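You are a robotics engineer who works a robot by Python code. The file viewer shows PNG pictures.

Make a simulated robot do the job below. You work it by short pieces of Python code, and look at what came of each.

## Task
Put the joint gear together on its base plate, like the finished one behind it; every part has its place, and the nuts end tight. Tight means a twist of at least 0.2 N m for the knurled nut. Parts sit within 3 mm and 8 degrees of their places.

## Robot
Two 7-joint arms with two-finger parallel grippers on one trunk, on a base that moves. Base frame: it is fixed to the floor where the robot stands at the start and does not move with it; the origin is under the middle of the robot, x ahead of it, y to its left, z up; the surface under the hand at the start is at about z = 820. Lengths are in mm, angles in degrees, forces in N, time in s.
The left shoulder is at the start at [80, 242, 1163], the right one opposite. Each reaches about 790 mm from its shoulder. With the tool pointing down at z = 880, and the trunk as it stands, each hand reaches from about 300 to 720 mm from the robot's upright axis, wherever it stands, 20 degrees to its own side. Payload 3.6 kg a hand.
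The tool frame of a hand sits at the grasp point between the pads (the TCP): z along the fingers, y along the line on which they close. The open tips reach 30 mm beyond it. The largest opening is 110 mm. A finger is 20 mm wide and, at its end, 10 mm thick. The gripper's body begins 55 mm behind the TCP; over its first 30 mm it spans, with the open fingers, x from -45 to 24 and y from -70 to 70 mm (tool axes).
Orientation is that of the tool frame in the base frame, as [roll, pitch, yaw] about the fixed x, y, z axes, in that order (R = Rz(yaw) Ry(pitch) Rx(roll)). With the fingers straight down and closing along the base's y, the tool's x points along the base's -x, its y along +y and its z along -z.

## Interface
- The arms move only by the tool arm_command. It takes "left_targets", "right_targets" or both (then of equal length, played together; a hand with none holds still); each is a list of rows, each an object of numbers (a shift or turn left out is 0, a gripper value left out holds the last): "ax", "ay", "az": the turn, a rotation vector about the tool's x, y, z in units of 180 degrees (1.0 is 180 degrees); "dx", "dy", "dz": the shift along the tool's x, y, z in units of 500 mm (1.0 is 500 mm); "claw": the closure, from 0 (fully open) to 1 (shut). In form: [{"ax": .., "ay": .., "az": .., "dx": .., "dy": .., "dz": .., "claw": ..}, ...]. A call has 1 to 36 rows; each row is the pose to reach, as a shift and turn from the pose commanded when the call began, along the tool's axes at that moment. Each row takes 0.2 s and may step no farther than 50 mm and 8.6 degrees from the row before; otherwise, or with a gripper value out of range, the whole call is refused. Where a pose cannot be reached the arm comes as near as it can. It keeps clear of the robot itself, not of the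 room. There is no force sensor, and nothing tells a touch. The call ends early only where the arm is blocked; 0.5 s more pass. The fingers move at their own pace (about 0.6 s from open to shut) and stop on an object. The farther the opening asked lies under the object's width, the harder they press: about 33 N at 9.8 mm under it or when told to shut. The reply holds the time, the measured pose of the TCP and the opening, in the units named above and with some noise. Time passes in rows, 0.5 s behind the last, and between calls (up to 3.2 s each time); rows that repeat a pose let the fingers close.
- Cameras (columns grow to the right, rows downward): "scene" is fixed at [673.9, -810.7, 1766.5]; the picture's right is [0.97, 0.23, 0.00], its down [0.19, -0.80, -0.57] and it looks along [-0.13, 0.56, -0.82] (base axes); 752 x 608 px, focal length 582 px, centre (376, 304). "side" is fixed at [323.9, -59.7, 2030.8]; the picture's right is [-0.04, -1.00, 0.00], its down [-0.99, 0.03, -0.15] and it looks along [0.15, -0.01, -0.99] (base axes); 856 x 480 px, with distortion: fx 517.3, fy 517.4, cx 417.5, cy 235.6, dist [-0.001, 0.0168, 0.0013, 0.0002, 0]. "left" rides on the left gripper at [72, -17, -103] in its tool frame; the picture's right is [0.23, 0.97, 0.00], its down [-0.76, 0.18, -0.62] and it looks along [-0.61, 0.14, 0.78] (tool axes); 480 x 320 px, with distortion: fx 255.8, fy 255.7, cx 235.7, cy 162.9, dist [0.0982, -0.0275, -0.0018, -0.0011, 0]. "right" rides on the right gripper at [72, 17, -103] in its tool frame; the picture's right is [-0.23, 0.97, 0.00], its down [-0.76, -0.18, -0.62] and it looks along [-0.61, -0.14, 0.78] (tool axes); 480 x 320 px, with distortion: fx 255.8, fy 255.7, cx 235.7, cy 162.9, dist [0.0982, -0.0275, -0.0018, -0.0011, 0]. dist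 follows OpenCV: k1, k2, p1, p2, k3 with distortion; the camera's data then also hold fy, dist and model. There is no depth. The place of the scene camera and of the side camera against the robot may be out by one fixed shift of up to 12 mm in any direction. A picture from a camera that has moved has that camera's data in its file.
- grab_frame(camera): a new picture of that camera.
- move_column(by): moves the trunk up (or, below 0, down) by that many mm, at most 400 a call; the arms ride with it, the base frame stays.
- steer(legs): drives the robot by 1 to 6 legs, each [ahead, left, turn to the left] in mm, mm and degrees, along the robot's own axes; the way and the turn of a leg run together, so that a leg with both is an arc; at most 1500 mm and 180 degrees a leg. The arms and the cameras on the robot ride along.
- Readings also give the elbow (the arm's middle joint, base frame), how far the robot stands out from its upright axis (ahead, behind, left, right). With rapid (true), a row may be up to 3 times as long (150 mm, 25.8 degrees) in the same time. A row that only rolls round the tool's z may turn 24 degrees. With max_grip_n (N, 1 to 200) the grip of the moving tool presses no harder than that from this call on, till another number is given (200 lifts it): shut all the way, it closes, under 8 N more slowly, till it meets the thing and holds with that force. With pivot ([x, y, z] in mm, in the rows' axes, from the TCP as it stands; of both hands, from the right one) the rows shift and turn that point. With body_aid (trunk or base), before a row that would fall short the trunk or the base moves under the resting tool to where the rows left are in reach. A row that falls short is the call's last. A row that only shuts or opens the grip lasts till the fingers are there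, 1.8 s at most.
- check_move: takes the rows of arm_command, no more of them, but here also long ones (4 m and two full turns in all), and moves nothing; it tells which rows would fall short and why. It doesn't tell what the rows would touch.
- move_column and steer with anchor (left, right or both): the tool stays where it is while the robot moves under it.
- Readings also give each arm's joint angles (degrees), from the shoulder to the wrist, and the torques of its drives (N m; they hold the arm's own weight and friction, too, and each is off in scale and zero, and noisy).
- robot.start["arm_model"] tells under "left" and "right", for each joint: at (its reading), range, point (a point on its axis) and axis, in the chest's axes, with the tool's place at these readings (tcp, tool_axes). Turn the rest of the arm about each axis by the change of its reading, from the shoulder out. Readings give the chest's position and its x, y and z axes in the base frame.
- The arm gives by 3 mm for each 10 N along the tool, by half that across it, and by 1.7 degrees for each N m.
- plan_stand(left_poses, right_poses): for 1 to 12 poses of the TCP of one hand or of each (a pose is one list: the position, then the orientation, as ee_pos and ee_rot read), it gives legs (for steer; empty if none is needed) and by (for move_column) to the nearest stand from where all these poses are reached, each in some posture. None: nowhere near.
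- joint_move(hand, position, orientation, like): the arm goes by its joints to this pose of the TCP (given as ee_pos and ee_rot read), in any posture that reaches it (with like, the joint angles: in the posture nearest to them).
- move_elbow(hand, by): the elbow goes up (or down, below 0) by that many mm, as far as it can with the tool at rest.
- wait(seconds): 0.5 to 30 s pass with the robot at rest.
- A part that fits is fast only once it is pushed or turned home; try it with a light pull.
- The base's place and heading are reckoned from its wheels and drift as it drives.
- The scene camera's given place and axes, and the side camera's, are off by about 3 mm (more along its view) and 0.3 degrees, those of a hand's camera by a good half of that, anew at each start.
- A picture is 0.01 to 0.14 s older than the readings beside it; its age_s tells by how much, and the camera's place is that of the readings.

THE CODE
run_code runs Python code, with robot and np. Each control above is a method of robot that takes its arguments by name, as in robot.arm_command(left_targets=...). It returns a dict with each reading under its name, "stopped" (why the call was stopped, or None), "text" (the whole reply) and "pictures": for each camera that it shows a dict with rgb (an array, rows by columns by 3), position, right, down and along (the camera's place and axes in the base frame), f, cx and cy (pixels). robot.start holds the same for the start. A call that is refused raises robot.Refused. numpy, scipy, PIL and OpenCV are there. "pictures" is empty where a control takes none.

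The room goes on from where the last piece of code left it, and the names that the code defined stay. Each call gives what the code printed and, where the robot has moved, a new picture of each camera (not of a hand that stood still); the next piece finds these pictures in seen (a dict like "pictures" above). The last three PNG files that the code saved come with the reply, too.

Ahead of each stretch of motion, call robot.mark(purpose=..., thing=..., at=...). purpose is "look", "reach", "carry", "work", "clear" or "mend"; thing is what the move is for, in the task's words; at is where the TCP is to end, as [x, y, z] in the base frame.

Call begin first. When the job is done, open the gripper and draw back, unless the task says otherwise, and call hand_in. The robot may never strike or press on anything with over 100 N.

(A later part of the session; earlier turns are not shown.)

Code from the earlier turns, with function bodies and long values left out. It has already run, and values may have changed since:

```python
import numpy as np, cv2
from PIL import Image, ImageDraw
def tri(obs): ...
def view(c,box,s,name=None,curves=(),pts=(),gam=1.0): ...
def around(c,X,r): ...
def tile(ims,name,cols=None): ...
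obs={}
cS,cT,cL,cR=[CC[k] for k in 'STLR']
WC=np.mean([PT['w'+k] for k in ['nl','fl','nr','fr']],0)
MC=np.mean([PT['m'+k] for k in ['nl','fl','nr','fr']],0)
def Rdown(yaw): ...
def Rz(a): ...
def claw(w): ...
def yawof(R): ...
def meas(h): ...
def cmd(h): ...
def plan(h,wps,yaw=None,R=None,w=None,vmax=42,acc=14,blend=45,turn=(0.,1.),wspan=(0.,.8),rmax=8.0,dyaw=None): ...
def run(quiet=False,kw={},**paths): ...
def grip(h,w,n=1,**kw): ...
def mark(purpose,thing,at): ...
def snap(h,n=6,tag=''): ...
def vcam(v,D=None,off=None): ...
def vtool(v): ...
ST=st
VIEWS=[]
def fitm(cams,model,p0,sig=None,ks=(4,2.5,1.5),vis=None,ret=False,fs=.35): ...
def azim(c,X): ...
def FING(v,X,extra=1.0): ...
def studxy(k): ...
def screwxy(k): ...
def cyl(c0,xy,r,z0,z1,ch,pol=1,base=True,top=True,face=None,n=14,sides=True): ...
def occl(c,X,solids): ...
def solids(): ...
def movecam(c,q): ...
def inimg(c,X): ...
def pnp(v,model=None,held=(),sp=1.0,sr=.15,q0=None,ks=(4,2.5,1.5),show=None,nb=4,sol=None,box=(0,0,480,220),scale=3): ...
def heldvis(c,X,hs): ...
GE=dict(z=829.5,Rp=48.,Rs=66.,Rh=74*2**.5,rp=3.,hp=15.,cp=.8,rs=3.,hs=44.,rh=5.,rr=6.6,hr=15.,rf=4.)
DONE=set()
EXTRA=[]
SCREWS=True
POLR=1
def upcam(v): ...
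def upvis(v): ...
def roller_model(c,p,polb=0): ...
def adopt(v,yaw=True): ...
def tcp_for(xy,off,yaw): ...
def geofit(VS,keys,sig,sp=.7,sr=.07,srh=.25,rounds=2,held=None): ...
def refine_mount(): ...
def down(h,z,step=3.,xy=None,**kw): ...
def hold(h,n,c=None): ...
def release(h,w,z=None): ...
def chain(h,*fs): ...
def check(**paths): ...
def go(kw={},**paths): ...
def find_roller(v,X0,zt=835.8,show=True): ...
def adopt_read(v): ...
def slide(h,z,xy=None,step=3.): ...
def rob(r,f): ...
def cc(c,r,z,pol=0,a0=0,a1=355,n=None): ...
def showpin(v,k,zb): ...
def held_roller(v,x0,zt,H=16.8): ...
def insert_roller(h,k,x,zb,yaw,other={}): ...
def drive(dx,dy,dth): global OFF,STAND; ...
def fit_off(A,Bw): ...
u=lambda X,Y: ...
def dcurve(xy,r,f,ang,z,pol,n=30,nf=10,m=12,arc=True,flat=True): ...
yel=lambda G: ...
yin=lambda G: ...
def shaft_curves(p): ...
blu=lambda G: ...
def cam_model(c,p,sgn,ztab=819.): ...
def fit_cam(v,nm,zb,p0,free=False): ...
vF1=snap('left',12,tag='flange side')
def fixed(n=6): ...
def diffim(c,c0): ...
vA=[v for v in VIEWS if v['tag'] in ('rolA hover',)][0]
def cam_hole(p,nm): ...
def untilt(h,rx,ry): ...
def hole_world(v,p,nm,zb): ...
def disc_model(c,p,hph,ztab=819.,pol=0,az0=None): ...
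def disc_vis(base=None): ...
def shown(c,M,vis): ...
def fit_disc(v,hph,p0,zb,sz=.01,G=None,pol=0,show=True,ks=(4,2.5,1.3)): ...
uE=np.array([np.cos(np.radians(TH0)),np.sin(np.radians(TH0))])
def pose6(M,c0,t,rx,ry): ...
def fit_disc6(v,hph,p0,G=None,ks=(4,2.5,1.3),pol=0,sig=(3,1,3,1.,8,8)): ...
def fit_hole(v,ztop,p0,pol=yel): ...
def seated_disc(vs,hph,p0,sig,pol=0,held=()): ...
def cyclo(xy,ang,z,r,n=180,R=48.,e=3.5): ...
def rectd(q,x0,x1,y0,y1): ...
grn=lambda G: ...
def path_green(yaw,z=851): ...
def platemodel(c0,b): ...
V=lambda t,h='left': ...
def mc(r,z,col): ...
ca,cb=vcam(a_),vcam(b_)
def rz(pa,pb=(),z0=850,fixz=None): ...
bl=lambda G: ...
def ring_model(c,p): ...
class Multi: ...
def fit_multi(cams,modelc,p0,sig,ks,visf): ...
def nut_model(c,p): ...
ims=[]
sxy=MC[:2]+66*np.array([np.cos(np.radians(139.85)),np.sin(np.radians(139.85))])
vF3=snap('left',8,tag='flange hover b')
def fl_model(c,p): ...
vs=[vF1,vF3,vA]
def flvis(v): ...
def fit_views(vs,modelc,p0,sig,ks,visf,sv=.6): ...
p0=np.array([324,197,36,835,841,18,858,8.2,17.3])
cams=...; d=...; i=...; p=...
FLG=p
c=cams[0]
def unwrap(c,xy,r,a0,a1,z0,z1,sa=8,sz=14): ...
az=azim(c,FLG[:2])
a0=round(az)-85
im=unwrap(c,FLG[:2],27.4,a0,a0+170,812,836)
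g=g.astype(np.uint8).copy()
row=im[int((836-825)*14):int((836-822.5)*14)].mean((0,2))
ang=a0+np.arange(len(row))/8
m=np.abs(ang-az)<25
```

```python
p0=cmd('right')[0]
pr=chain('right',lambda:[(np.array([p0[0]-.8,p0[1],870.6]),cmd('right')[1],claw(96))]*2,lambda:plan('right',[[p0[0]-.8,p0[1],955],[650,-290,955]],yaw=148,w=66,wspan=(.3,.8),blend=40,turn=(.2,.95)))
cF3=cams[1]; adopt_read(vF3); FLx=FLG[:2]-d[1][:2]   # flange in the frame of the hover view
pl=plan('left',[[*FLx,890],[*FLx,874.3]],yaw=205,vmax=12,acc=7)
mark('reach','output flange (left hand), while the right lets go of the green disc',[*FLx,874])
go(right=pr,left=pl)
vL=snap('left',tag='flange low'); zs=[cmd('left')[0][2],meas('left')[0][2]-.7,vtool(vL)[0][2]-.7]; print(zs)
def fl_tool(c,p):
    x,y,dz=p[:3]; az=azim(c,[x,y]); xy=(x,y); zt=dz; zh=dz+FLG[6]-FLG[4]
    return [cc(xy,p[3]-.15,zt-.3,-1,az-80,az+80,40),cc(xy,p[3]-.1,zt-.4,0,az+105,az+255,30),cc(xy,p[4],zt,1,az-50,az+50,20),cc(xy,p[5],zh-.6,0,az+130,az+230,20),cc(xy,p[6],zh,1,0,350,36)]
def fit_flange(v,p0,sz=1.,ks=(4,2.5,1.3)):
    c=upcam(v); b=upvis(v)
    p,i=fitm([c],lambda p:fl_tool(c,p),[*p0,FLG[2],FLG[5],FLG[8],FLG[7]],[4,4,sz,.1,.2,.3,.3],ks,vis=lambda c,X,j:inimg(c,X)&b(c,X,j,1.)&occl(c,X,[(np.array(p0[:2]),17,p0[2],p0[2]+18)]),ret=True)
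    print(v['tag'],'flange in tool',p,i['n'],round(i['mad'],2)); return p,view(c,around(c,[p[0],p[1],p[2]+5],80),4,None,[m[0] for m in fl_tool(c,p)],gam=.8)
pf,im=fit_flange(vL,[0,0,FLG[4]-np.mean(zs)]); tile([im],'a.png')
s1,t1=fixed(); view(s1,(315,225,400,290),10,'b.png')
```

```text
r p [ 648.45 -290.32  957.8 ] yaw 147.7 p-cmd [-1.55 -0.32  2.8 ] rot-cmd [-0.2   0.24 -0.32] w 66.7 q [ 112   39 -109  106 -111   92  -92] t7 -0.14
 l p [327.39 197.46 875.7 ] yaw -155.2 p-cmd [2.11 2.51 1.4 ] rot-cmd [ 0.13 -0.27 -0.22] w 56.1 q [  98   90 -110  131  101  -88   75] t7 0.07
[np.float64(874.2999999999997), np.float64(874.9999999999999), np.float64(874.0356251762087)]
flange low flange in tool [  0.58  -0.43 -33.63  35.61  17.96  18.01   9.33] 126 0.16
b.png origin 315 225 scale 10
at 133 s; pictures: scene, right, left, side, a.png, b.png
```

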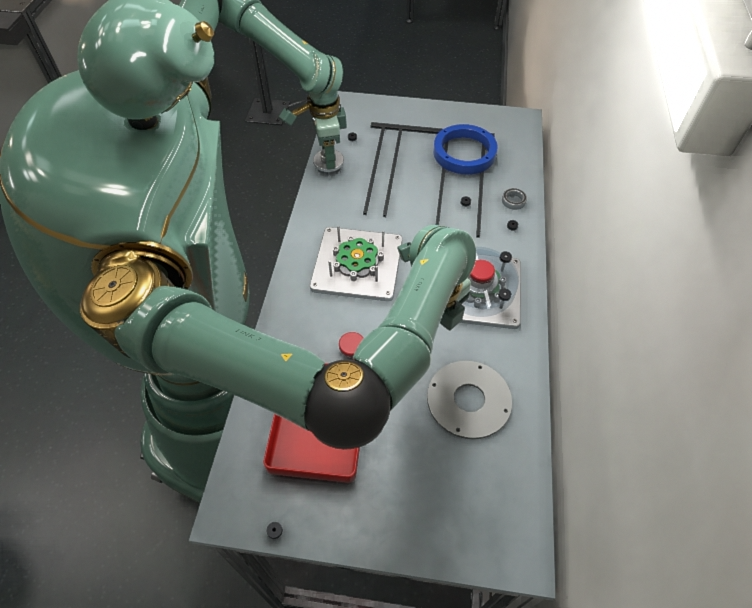

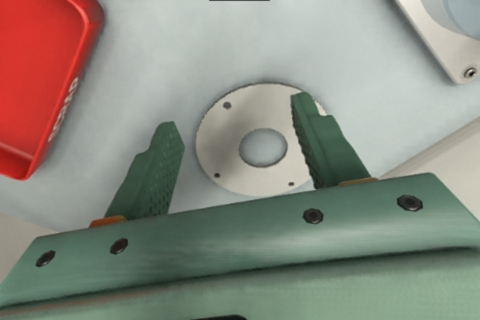

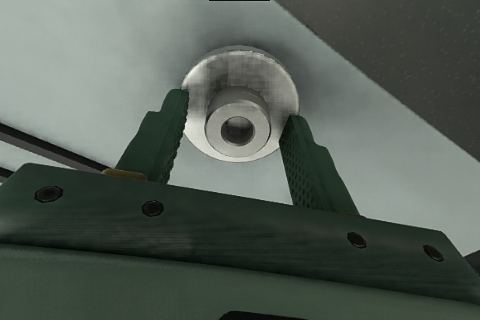

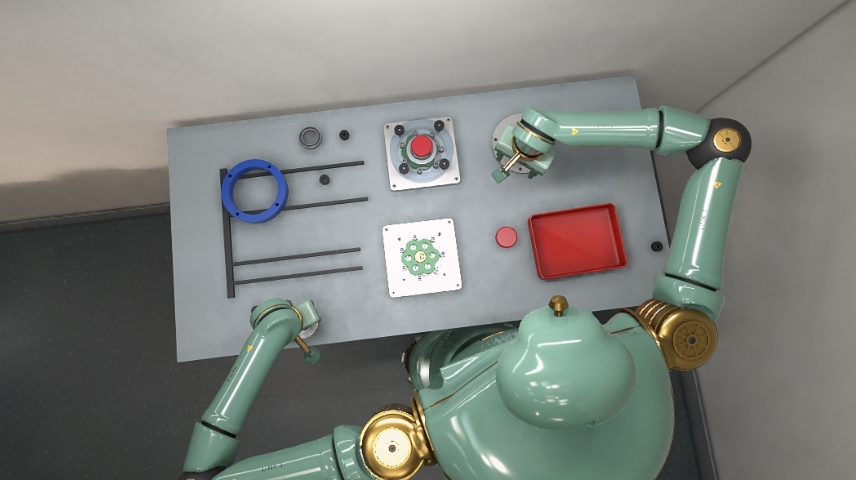

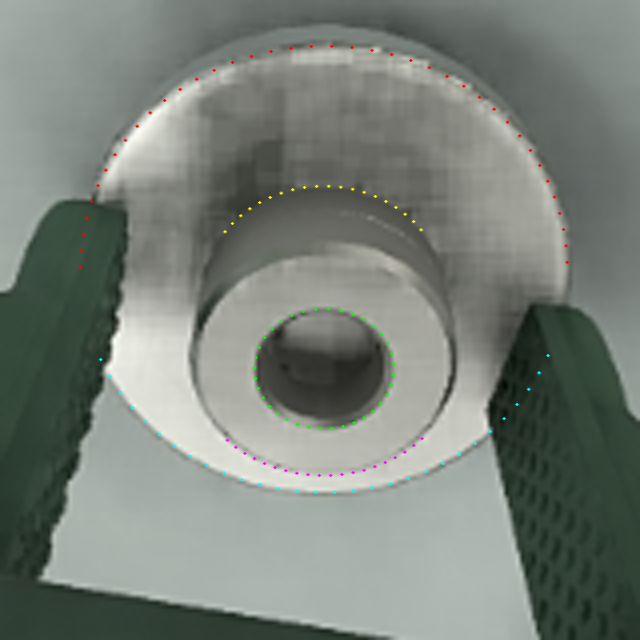

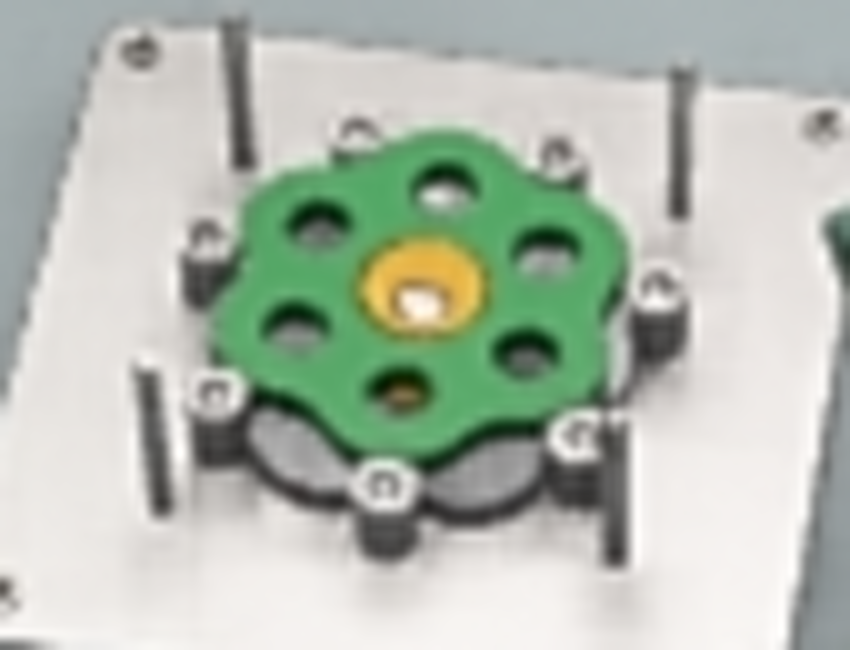

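```python
grip('left',0); ytool=yawof(vtool(vL)[1]); print(ytool)
vL=snap('left',tag='flange held'); pf,im=fit_flange(vL,[pf[0],0,pf[2]]); ytool=(ytool+yawof(vtool(vL)[1]))/2
relp=(-73.5-ytool)%60; yf=180+((-84.8-relp)%60); print('pins in tool',relp,'place yaw',yf)
t=tcp_for(WC[:2]-1.2*uE,pf[:2],yf); p1=cmd('left')[0]
mark('carry','output flange',[*t,886])
go(left=plan('left',[[p1[0],p1[1],945],[*t,945],[*t,908]],yaw=yf,blend=22,vmax=34,acc=11,turn=(.15,.85)))
vL=snap('left',tag='flange over'); HF=[(pf[0],0,36,33,40),(pf[0],0,18,15,33)]
ROLBASE=True
c=pnp(vL,held=HF,sp=2,sr=.15,ks=(7,4,2,1.5),show='a.png',box=(0,0,480,220),scale=3); adopt(vL)
pf2,im2=fit_flange(vL,pf[:3]); tile([im,im2],'b.png')
```

```text
l p [327.59 196.96 875.4 ] yaw -155.2 p-cmd [2.31 2.01 1.1 ] rot-cmd [ 0.04 -0.31 -0.22] w 35.3 q [  98   90 -110  131  101  -87   75] t7 0.04
-155.17074307531064
flange held flange in tool [  0.77  -0.17 -33.47  35.65  17.98  18.     9.32] 121 0.16
pins in tool 21.67635789125808 place yaw 193.5236421087419
 l p [465.5  -77.13 907.5 ] yaw -166.2 p-cmd [-0.93  1.16 -0.5 ] rot-cmd [-0.15 -0.24  0.25] w 35.3 q [ 100   29 -104  122  111  -94  118] t7 -0.01
pnp flange over dcam [ 1.44 -0.65 -0.56 -0.09  0.03  0.23] b [ 0.05 -0.09  0.1   0.16] n 417 mad 0.28 sd [0.26 0.32 0.18] TCP [466.96 -78.78 907.37] yaw -166.16 tilt [ 0.05 -0.2 ]
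a.png origin 0 0 scale 3
adopt: seen-cmd [ 0.53 -0.48 -0.63] dyaw 0.32
flange over flange in tool [  0.38  -0.25 -33.75  35.66  18.12  17.84   9.35] 128 0.21
at 137 s; pictures: scene, left, side, a.png, b.png
```

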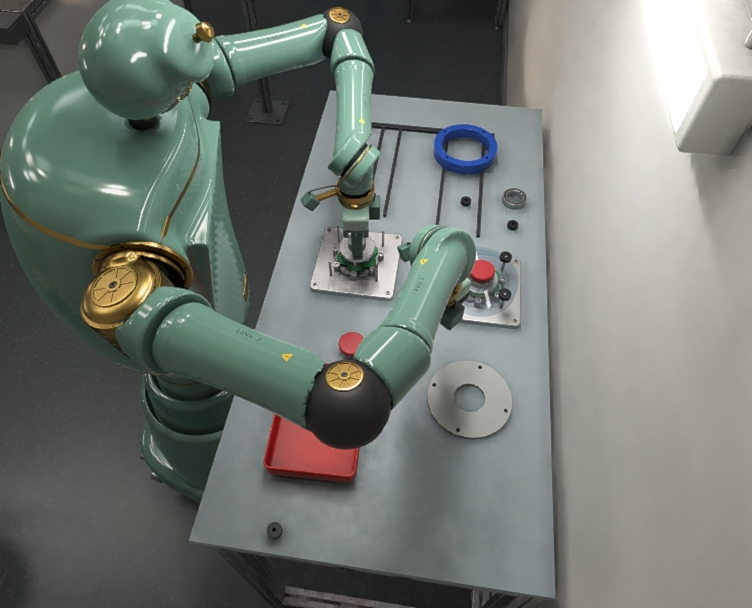

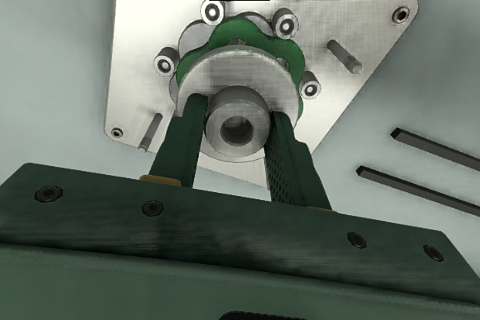

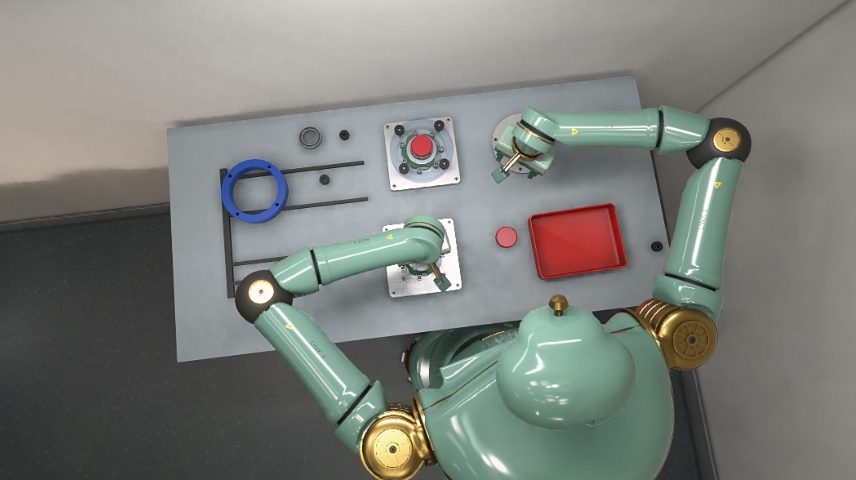

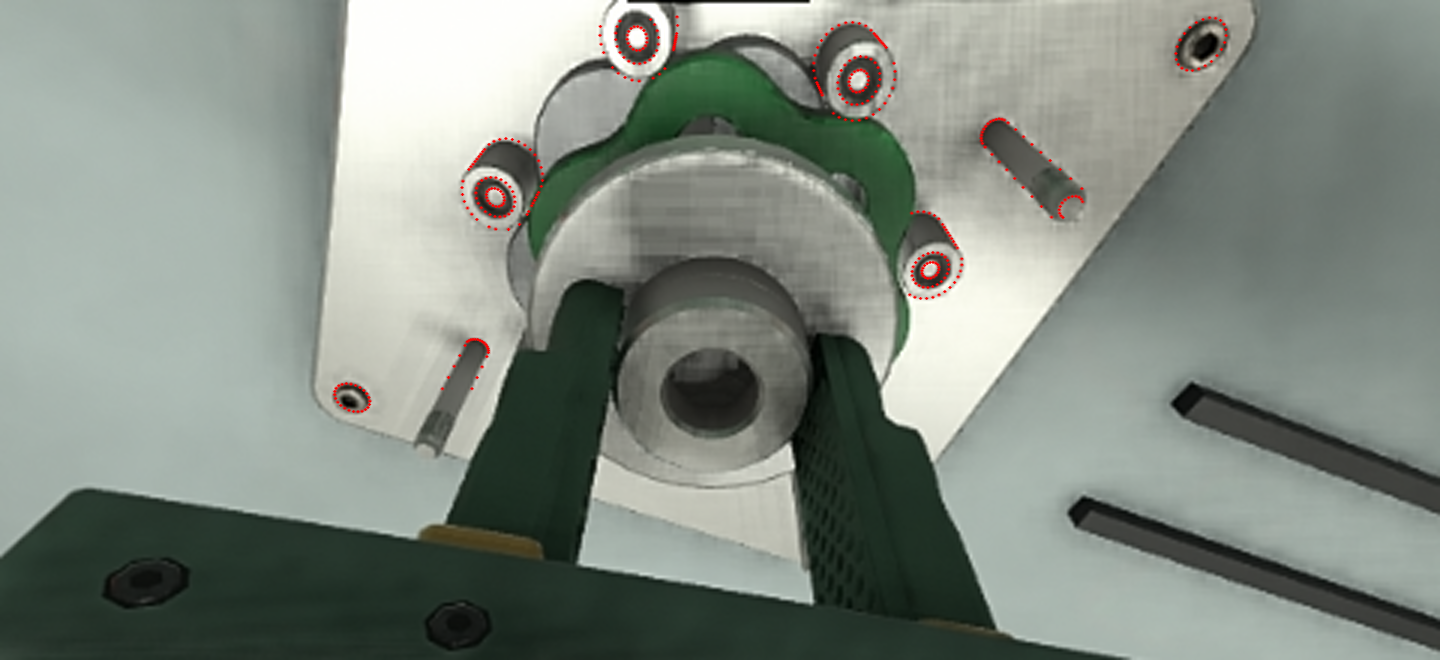

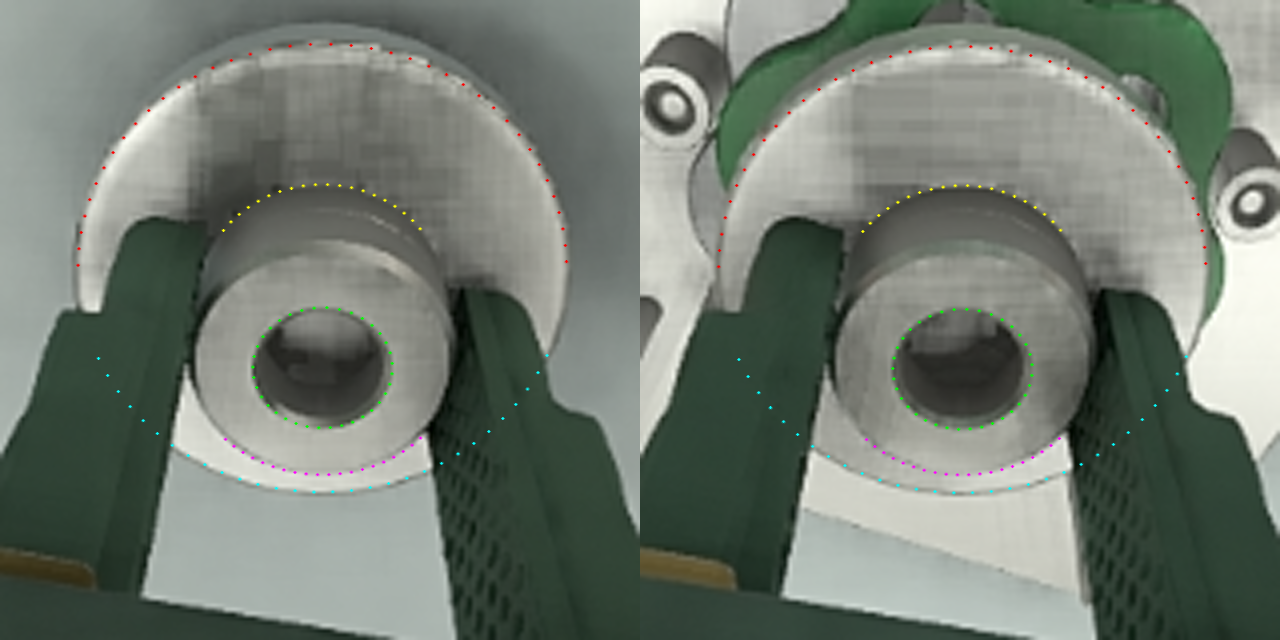

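```python
inf=(0.55,-0.2); ta=tcp_for(WC[:2]-1.0*uE,inf,yf); tb_=tcp_for(WC[:2],inf,yf)
run(left=chain('left',lambda:plan('left',[[*ta,904.5]],yaw=yf,vmax=2,acc=2),lambda:slide('left',899.5,ta,1.7),lambda:plan('left',[[*tb_,897.5]],vmax=1.2,acc=1.2)))
vL=snap('left',tag='flange in green'); c=pnp(vL,held=HF,sp=1.5,sr=.15); e=vL['tool'][0]-cmd('left')[0]; print(e)
pf2,im2=fit_flange(vL,pf[:3]); pt,Rt=vL['tool']; print('pins centre',pt+Rt@[inf[0],-inf[1],56]-WC)
s1,t1=fixed(); view(s1,(325,225,390,285),12,'b.png',gam=.8)
```

```text
l p [466.4  -78.24 897.7 ] yaw -166.8 p-cmd [0.07 1.33 0.2 ] rot-cmd [-0.05 -0.22 -0.35] w 35.3 q [  99   28 -104  122  109  -93  117] t7 0.07
pnp flange in green dcam [ 1.34 -0.55  0.6  -0.06  0.07  0.18] b [ 0.04 -0.11  0.14  0.16] n 445 mad 0.31 sd [0.23 0.3  0.18] TCP [467.28 -79.99 896.87] yaw -166.66 tilt [-0.04 -0.1 ]
[ 0.95 -0.42 -0.63]
flange in green flange in tool [  0.42  -0.23 -33.72  35.66  18.1   17.86   9.35] 127 0.23
pins centre [ 0.91 -0.52 11.85]
b.png origin 325 225 scale 12
at 139 s; pictures: scene, left, side, b.png
```

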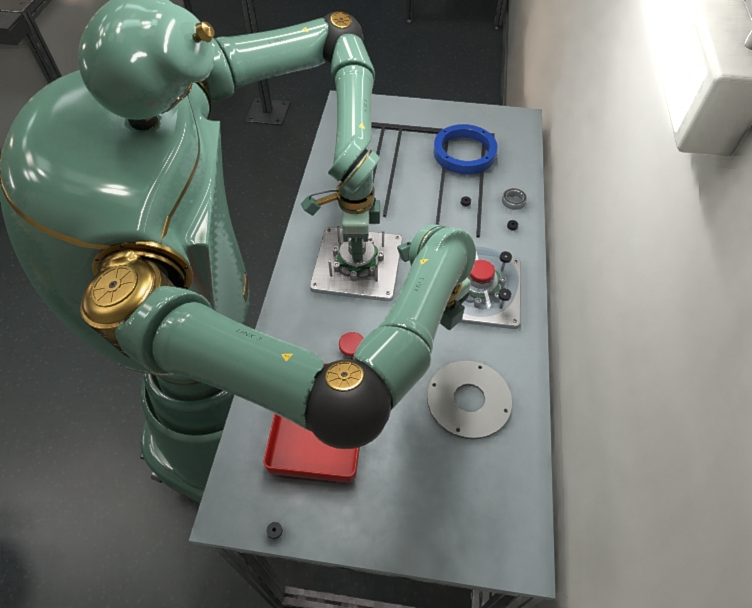

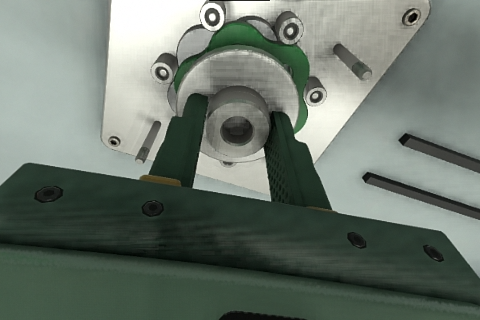

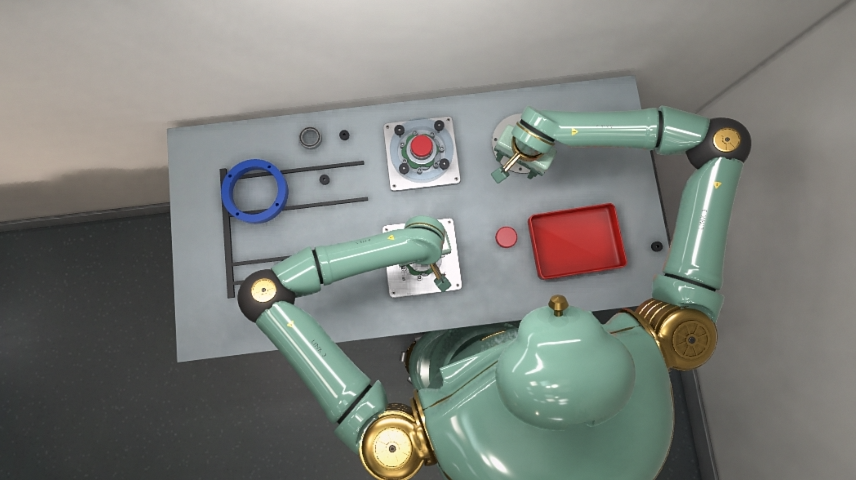

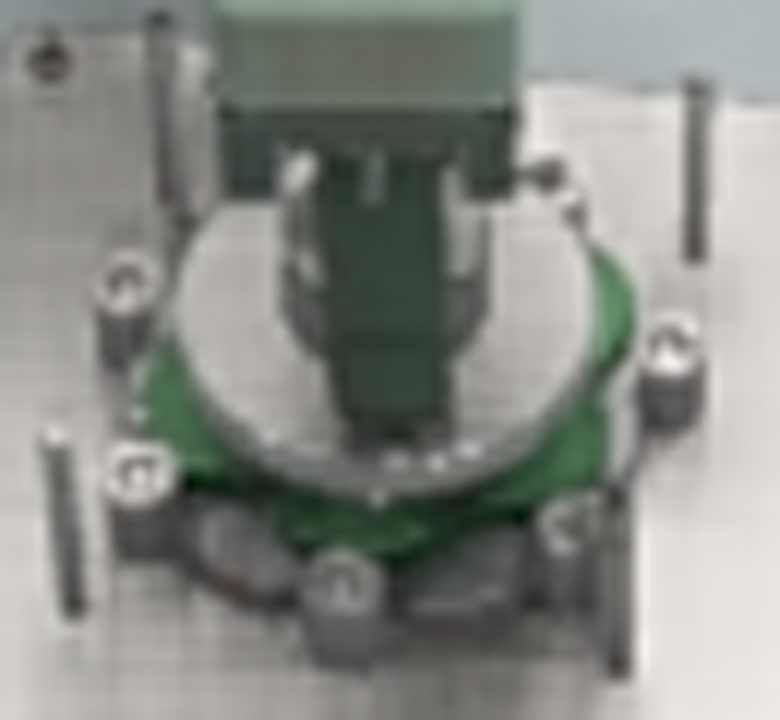

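```python
import inspect
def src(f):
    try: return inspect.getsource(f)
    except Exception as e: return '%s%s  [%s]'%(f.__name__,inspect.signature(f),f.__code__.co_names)
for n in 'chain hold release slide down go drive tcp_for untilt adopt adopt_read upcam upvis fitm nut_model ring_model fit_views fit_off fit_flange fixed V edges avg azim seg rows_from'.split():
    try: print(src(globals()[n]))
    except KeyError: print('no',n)
print(GE,DONE,EXTRA,ROLBASE,POLR,SCREWS,HF,pf,tb_,inf,yf)
print(ST['text'])
```

```text
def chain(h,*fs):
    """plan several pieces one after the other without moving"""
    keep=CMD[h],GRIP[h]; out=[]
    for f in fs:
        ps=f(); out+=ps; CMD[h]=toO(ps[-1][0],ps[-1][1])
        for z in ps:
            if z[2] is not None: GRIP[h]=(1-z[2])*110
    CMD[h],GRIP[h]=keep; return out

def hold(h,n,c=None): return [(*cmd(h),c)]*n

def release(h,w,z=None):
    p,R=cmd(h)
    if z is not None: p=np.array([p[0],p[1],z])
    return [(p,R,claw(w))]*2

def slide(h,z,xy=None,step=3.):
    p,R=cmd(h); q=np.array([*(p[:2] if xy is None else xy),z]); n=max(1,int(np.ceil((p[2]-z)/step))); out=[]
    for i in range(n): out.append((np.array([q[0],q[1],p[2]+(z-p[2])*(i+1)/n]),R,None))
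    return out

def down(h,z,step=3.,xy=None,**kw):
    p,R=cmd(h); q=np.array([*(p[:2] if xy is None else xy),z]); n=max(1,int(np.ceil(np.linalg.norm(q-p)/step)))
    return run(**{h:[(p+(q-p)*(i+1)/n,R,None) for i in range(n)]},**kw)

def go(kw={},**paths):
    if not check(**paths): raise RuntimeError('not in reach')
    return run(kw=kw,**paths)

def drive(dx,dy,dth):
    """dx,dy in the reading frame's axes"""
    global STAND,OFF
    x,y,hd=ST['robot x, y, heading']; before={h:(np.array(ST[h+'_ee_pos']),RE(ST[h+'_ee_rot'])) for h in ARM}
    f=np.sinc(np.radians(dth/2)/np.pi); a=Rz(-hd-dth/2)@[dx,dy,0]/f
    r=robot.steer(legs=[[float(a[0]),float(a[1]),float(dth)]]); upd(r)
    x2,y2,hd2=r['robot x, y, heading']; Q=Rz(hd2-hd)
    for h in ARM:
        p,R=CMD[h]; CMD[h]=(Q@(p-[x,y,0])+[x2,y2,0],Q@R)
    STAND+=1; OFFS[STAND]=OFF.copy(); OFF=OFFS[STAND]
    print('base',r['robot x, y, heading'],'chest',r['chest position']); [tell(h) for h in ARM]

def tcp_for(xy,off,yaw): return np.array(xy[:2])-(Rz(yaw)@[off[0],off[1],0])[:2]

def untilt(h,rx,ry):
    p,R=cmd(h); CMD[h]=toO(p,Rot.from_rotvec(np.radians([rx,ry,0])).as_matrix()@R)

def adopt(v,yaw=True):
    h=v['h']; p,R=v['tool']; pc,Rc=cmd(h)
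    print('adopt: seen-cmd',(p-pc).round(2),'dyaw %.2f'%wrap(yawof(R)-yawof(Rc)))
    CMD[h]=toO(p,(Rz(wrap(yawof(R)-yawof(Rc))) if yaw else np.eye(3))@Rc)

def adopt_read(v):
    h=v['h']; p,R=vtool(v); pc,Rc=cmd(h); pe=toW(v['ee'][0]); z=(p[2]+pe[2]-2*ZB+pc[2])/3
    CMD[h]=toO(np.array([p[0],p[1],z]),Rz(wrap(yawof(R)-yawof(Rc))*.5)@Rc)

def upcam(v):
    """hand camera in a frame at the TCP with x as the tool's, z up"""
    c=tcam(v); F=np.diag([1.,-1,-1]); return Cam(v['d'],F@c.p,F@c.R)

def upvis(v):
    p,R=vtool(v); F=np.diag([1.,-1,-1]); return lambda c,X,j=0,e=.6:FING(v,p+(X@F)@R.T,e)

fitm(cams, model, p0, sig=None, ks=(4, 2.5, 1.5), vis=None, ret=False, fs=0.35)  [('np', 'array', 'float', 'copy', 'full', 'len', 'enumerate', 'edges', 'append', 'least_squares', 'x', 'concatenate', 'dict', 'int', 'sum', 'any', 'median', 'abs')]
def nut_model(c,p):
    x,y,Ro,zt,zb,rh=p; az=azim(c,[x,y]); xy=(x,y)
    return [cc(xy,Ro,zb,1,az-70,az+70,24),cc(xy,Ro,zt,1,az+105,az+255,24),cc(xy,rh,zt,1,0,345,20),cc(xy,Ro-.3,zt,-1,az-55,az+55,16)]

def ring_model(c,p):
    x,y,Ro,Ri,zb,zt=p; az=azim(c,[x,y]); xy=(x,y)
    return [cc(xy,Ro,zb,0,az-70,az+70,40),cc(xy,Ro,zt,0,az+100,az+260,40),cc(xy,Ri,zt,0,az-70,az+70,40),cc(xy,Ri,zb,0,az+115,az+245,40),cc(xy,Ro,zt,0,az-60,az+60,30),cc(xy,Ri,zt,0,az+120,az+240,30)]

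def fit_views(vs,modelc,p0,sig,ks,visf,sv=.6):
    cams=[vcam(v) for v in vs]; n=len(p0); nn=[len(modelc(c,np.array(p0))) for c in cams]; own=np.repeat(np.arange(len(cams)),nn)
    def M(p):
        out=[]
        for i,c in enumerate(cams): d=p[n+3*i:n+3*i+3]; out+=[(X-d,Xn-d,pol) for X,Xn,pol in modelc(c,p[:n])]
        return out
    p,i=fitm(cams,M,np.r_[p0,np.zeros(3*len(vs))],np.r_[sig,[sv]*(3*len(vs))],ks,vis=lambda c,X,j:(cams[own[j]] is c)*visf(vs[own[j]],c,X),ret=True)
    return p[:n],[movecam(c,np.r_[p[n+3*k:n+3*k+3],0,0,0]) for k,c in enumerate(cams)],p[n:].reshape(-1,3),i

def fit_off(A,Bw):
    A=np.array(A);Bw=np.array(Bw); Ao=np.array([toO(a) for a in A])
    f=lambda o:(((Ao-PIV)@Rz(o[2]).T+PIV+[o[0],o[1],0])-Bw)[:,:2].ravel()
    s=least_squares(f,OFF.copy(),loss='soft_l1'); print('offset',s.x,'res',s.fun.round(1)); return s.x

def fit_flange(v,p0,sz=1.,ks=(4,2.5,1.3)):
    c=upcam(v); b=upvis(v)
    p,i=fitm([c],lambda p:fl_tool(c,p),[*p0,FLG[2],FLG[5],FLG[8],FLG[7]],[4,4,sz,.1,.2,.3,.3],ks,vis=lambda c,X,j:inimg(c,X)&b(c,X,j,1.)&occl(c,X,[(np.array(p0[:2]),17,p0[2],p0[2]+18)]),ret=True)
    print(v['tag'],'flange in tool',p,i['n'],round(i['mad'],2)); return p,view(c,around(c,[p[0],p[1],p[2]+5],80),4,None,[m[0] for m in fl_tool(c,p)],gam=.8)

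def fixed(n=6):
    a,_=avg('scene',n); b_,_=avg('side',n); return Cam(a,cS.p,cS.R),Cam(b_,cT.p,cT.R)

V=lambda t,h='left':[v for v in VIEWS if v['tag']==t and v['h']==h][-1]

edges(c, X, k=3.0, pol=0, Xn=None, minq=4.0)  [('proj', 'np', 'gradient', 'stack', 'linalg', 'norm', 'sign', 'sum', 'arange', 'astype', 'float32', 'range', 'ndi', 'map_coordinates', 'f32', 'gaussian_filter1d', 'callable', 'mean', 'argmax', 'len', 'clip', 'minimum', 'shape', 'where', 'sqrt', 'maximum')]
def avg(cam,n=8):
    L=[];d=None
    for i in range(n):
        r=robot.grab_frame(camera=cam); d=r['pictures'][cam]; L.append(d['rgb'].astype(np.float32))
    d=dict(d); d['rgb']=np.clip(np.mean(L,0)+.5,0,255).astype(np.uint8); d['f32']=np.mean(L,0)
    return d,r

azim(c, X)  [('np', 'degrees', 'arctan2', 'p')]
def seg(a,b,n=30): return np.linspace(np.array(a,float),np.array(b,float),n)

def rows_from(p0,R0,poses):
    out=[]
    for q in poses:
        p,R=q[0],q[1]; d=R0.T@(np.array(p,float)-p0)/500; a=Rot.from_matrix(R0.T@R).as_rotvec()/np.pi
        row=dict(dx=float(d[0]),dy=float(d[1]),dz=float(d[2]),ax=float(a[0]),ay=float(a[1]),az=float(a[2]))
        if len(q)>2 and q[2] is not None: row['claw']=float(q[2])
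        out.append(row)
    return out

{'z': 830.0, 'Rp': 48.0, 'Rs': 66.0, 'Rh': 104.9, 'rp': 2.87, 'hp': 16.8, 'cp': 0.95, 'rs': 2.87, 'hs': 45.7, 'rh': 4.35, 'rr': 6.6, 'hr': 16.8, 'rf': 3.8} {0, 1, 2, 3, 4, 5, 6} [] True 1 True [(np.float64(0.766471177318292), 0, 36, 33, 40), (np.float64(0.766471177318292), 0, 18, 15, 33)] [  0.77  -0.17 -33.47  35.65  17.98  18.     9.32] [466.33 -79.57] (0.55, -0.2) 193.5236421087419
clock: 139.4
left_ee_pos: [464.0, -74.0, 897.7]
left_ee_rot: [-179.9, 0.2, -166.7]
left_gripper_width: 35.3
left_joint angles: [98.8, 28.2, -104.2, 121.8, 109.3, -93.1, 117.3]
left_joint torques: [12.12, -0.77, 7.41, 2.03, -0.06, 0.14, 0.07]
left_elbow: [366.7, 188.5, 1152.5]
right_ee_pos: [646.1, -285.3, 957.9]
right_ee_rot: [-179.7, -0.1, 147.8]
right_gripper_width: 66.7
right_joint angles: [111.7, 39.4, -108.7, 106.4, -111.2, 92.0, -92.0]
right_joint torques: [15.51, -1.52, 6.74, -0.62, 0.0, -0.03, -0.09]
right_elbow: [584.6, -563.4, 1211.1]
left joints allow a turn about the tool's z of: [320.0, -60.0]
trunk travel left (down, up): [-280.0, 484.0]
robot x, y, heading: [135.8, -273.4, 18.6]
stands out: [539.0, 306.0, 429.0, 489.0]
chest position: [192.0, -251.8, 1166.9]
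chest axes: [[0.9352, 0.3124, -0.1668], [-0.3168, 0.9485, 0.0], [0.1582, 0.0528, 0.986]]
at 139 s; pictures: none, as the robot has not moved
```

```python
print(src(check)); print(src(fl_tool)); print(FLG)
vL2=snap('left',8,'fl_in2'); c=pnp(vL2,held=HF,show='a.png',box=(0,0,480,320),scale=2.5)
print(cmd('left')[0], tb_)
cs,ct=fixed(); view(cs,(0,0,752,608),1.5,'b.png'); view(ct,(0,0,856,480),1.5,'c.png')
```

```text
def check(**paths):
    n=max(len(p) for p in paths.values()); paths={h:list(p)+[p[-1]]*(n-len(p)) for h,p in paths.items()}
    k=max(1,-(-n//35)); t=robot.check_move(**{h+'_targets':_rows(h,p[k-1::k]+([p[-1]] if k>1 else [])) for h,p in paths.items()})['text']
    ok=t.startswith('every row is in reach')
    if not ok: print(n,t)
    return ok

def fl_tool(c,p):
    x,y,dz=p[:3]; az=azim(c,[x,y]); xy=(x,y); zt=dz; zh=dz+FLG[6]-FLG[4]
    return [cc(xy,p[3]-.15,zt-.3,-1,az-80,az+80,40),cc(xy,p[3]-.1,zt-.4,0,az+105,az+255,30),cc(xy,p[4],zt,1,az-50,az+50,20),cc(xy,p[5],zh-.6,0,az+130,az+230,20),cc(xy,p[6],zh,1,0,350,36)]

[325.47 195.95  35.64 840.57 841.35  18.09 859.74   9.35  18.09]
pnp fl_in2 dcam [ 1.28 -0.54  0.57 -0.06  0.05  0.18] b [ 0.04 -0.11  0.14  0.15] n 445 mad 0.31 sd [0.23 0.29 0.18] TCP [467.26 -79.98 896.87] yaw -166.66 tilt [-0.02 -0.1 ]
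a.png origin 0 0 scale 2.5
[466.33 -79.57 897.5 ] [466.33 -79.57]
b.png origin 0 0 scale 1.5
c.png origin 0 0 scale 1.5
at 139 s; pictures: a.png, b.png, c.png
```

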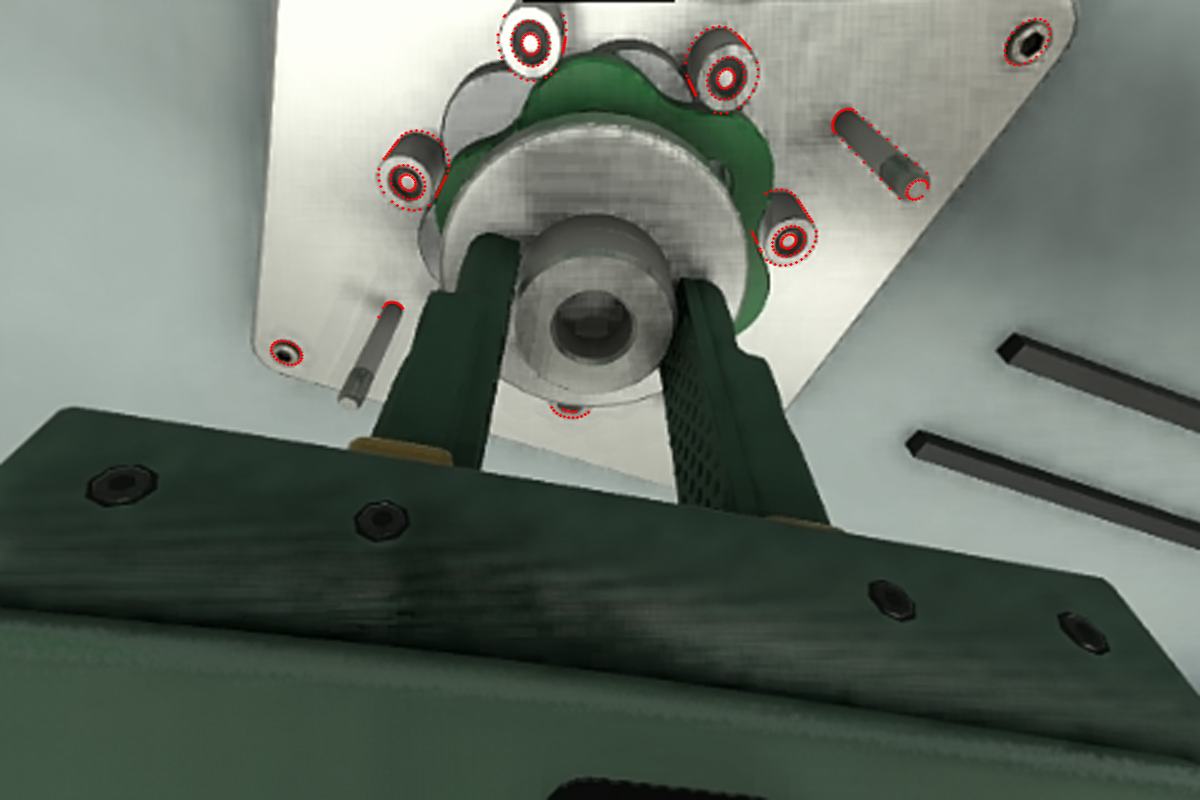

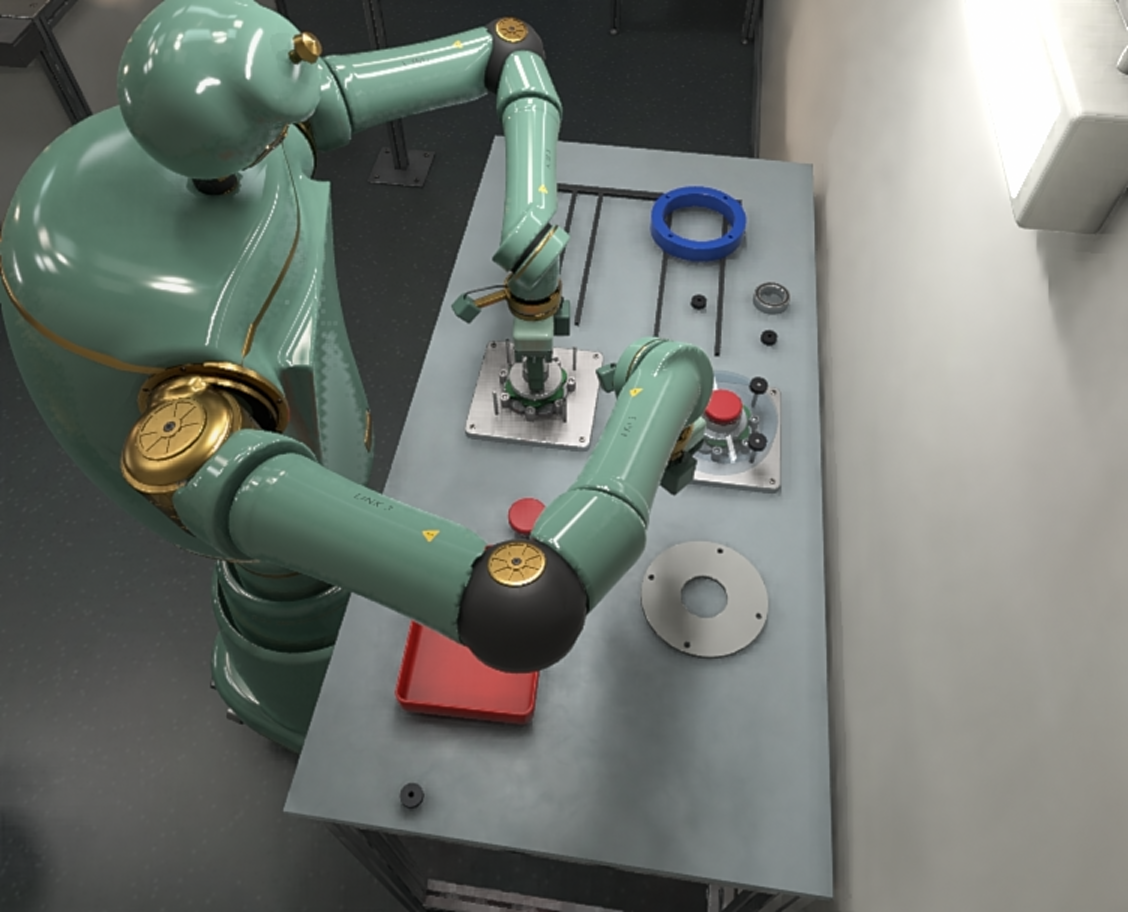

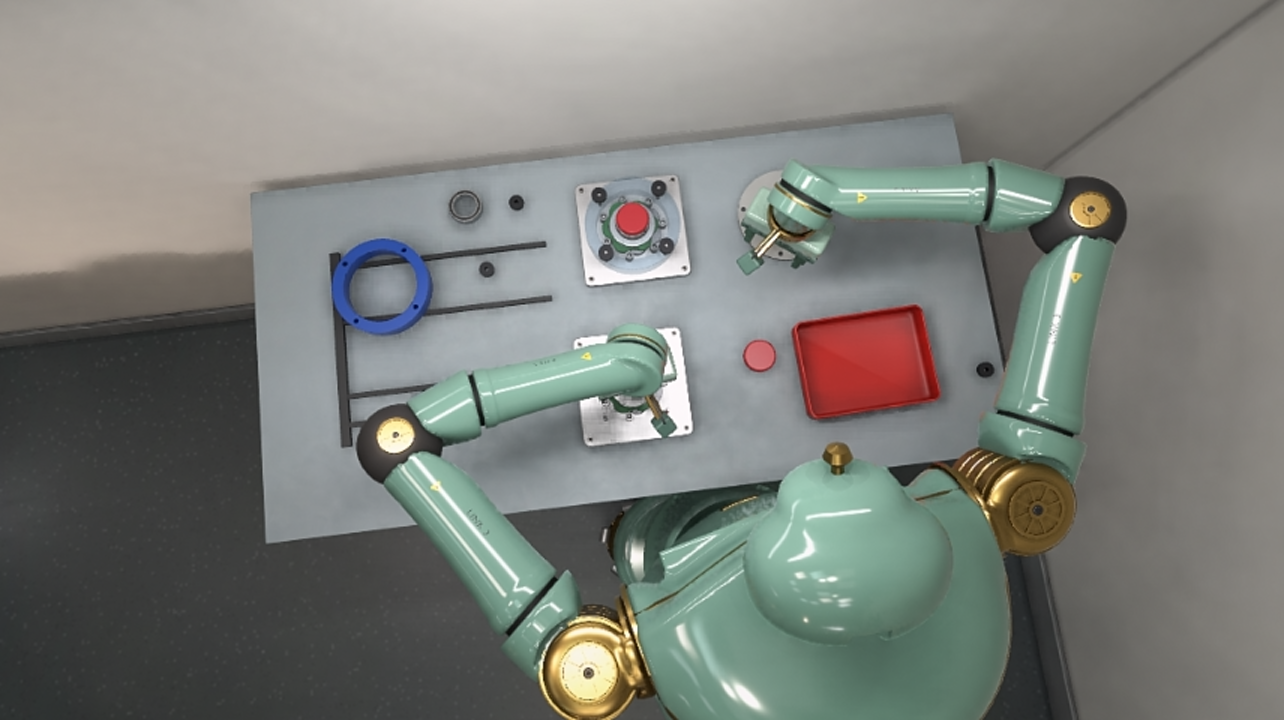

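```python
adopt(vL2)
mark('carry','output flange',[*tb_,886.6])
p0,R0=cmd('left'); Rt=Rdown(yf)
ps=[(np.array([*tb_,896.6]),R0,None)]*1+[(np.array([*tb_,z]),R0,None) for z in (895.4,893.8,892.2,890.6)]
go(left=ps)
vL=snap('left',8,'fl_in3'); c=pnp(vL,held=HF,show='a.png',box=(100,0,380,200),scale=4)
print('seen-cmd',vL['tool'][0]-cmd('left')[0])
p,im=fit_flange(vL,pf[:3]); tile([im],'b.png')
```

```text
adopt: seen-cmd [ 0.93 -0.42 -0.63] dyaw -0.19
 l p [467.3  -78.84 891.7 ] yaw -166.8 p-cmd [0.97 0.73 1.1 ] rot-cmd [-0.15 -0.24 -0.16] w 35.3 q [  98   28 -104  122  108  -93  117] t7 0.04
pnp fl_in3 dcam [ 1.36 -1.26 -0.97 -0.09  0.04  0.15] b [ 0.03 -0.07  0.14  0.17] n 466 mad 0.28 sd [0.2  0.27 0.16] TCP [467.22 -79.01 890.61] yaw -166.61 tilt [ 0.1 -0.2]
a.png origin 100 0 scale 4
seen-cmd [0.9  0.55 0.01]
fl_in3 flange in tool [  0.65  -0.13 -33.3   35.69  18.07  17.79   9.3 ] 127 0.24
at 141 s; pictures: scene, left, side, a.png, b.png
```

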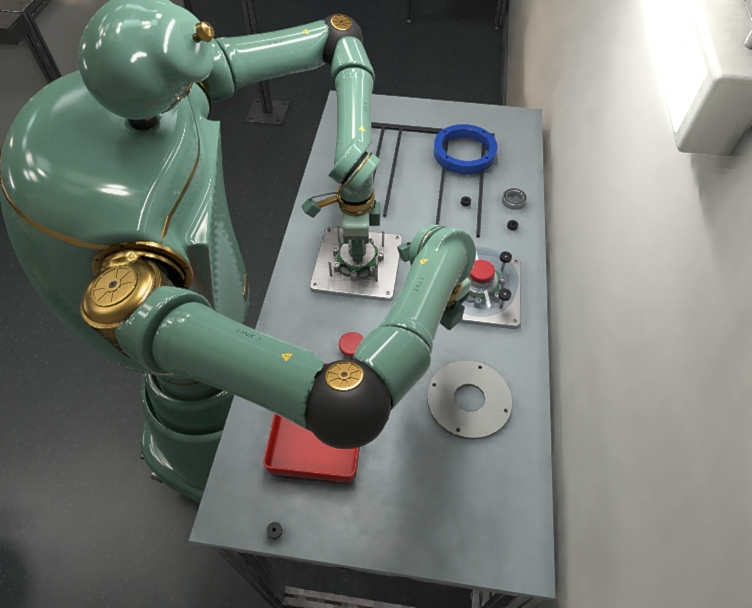

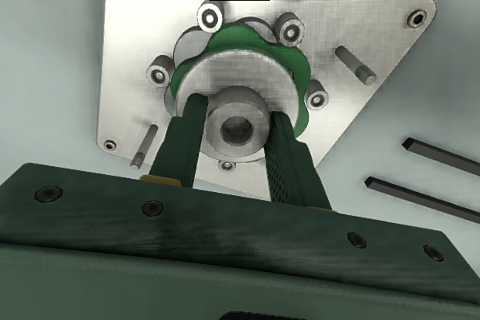

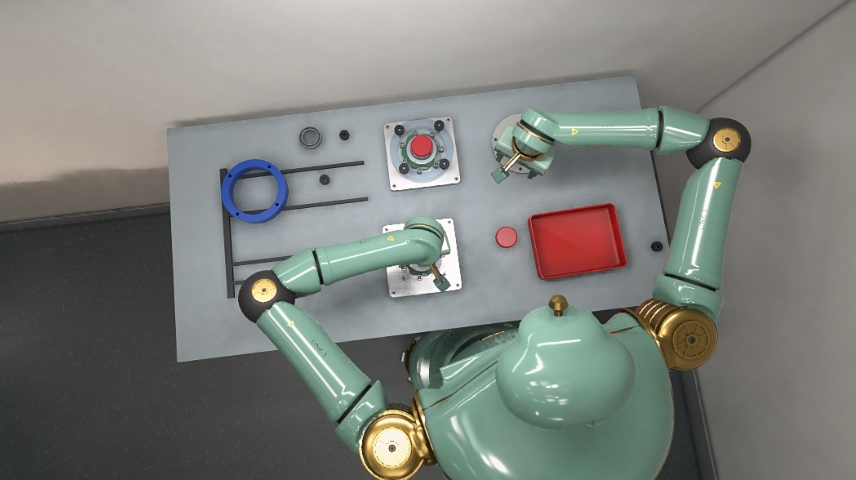

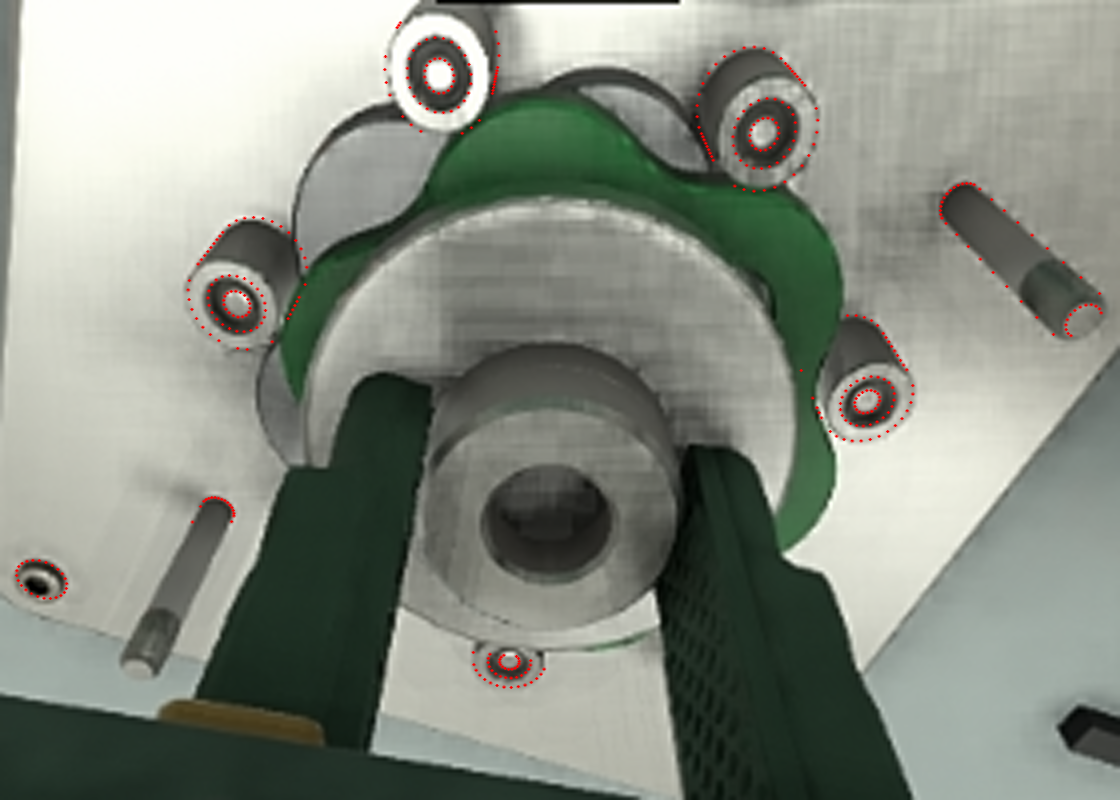

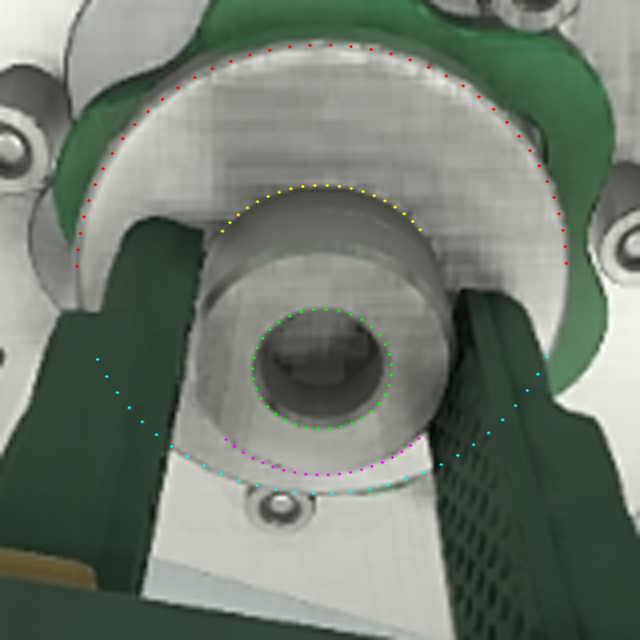

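```python
adopt(vL)
p0,R0=cmd('left'); t=np.array(tb_)+[-0.2,0.05]
ps=[(np.array([*t,z]),R0,None) for z in (890.0,888.6,887.0,885.4,884.0)]
go(left=ps)
vL=snap('left',8,'fl_in4'); c=pnp(vL,held=HF,show='a.png',box=(100,0,380,200),scale=4)
print('seen-cmd',vL['tool'][0]-cmd('left')[0])
p,im=fit_flange(vL,pf[:3]); print('flange top',vL['tool'][0][2]+p[2],'centre',vL['tool'][0][:2]+(Rz(yawof(vL['tool'][1]))@[p[0],p[1],0])[:2]-WC[:2])
```

```text
adopt: seen-cmd [0.9  0.55 0.01] dyaw 0.05
 l p [465.7  -78.33 888.9 ] yaw -166.8 p-cmd [-0.43  1.19  4.9 ] rot-cmd [-0.03 -0.31 -0.21] w 35.3 q [  98   28 -105  122  107  -92  117] t7 0.06
pnp fl_in4 dcam [ 1.2  -1.34 -2.13 -0.09  0.09  0.19] b [ 0.06 -0.08  0.12  0.13] n 485 mad 0.29 sd [0.19 0.26 0.16] TCP [465.85 -79.47 887.91] yaw -166.63 tilt [ 0.14 -0.17]
a.png origin 100 0 scale 4
seen-cmd [-0.28  0.05  3.91]
fl_in4 flange in tool [  0.59  -0.21 -33.46  35.68  18.07  17.81   9.35] 128 0.2
flange top 854.4506096112625 centre [-0.52  0.1 ]
at 142 s; pictures: scene, side, a.png
```

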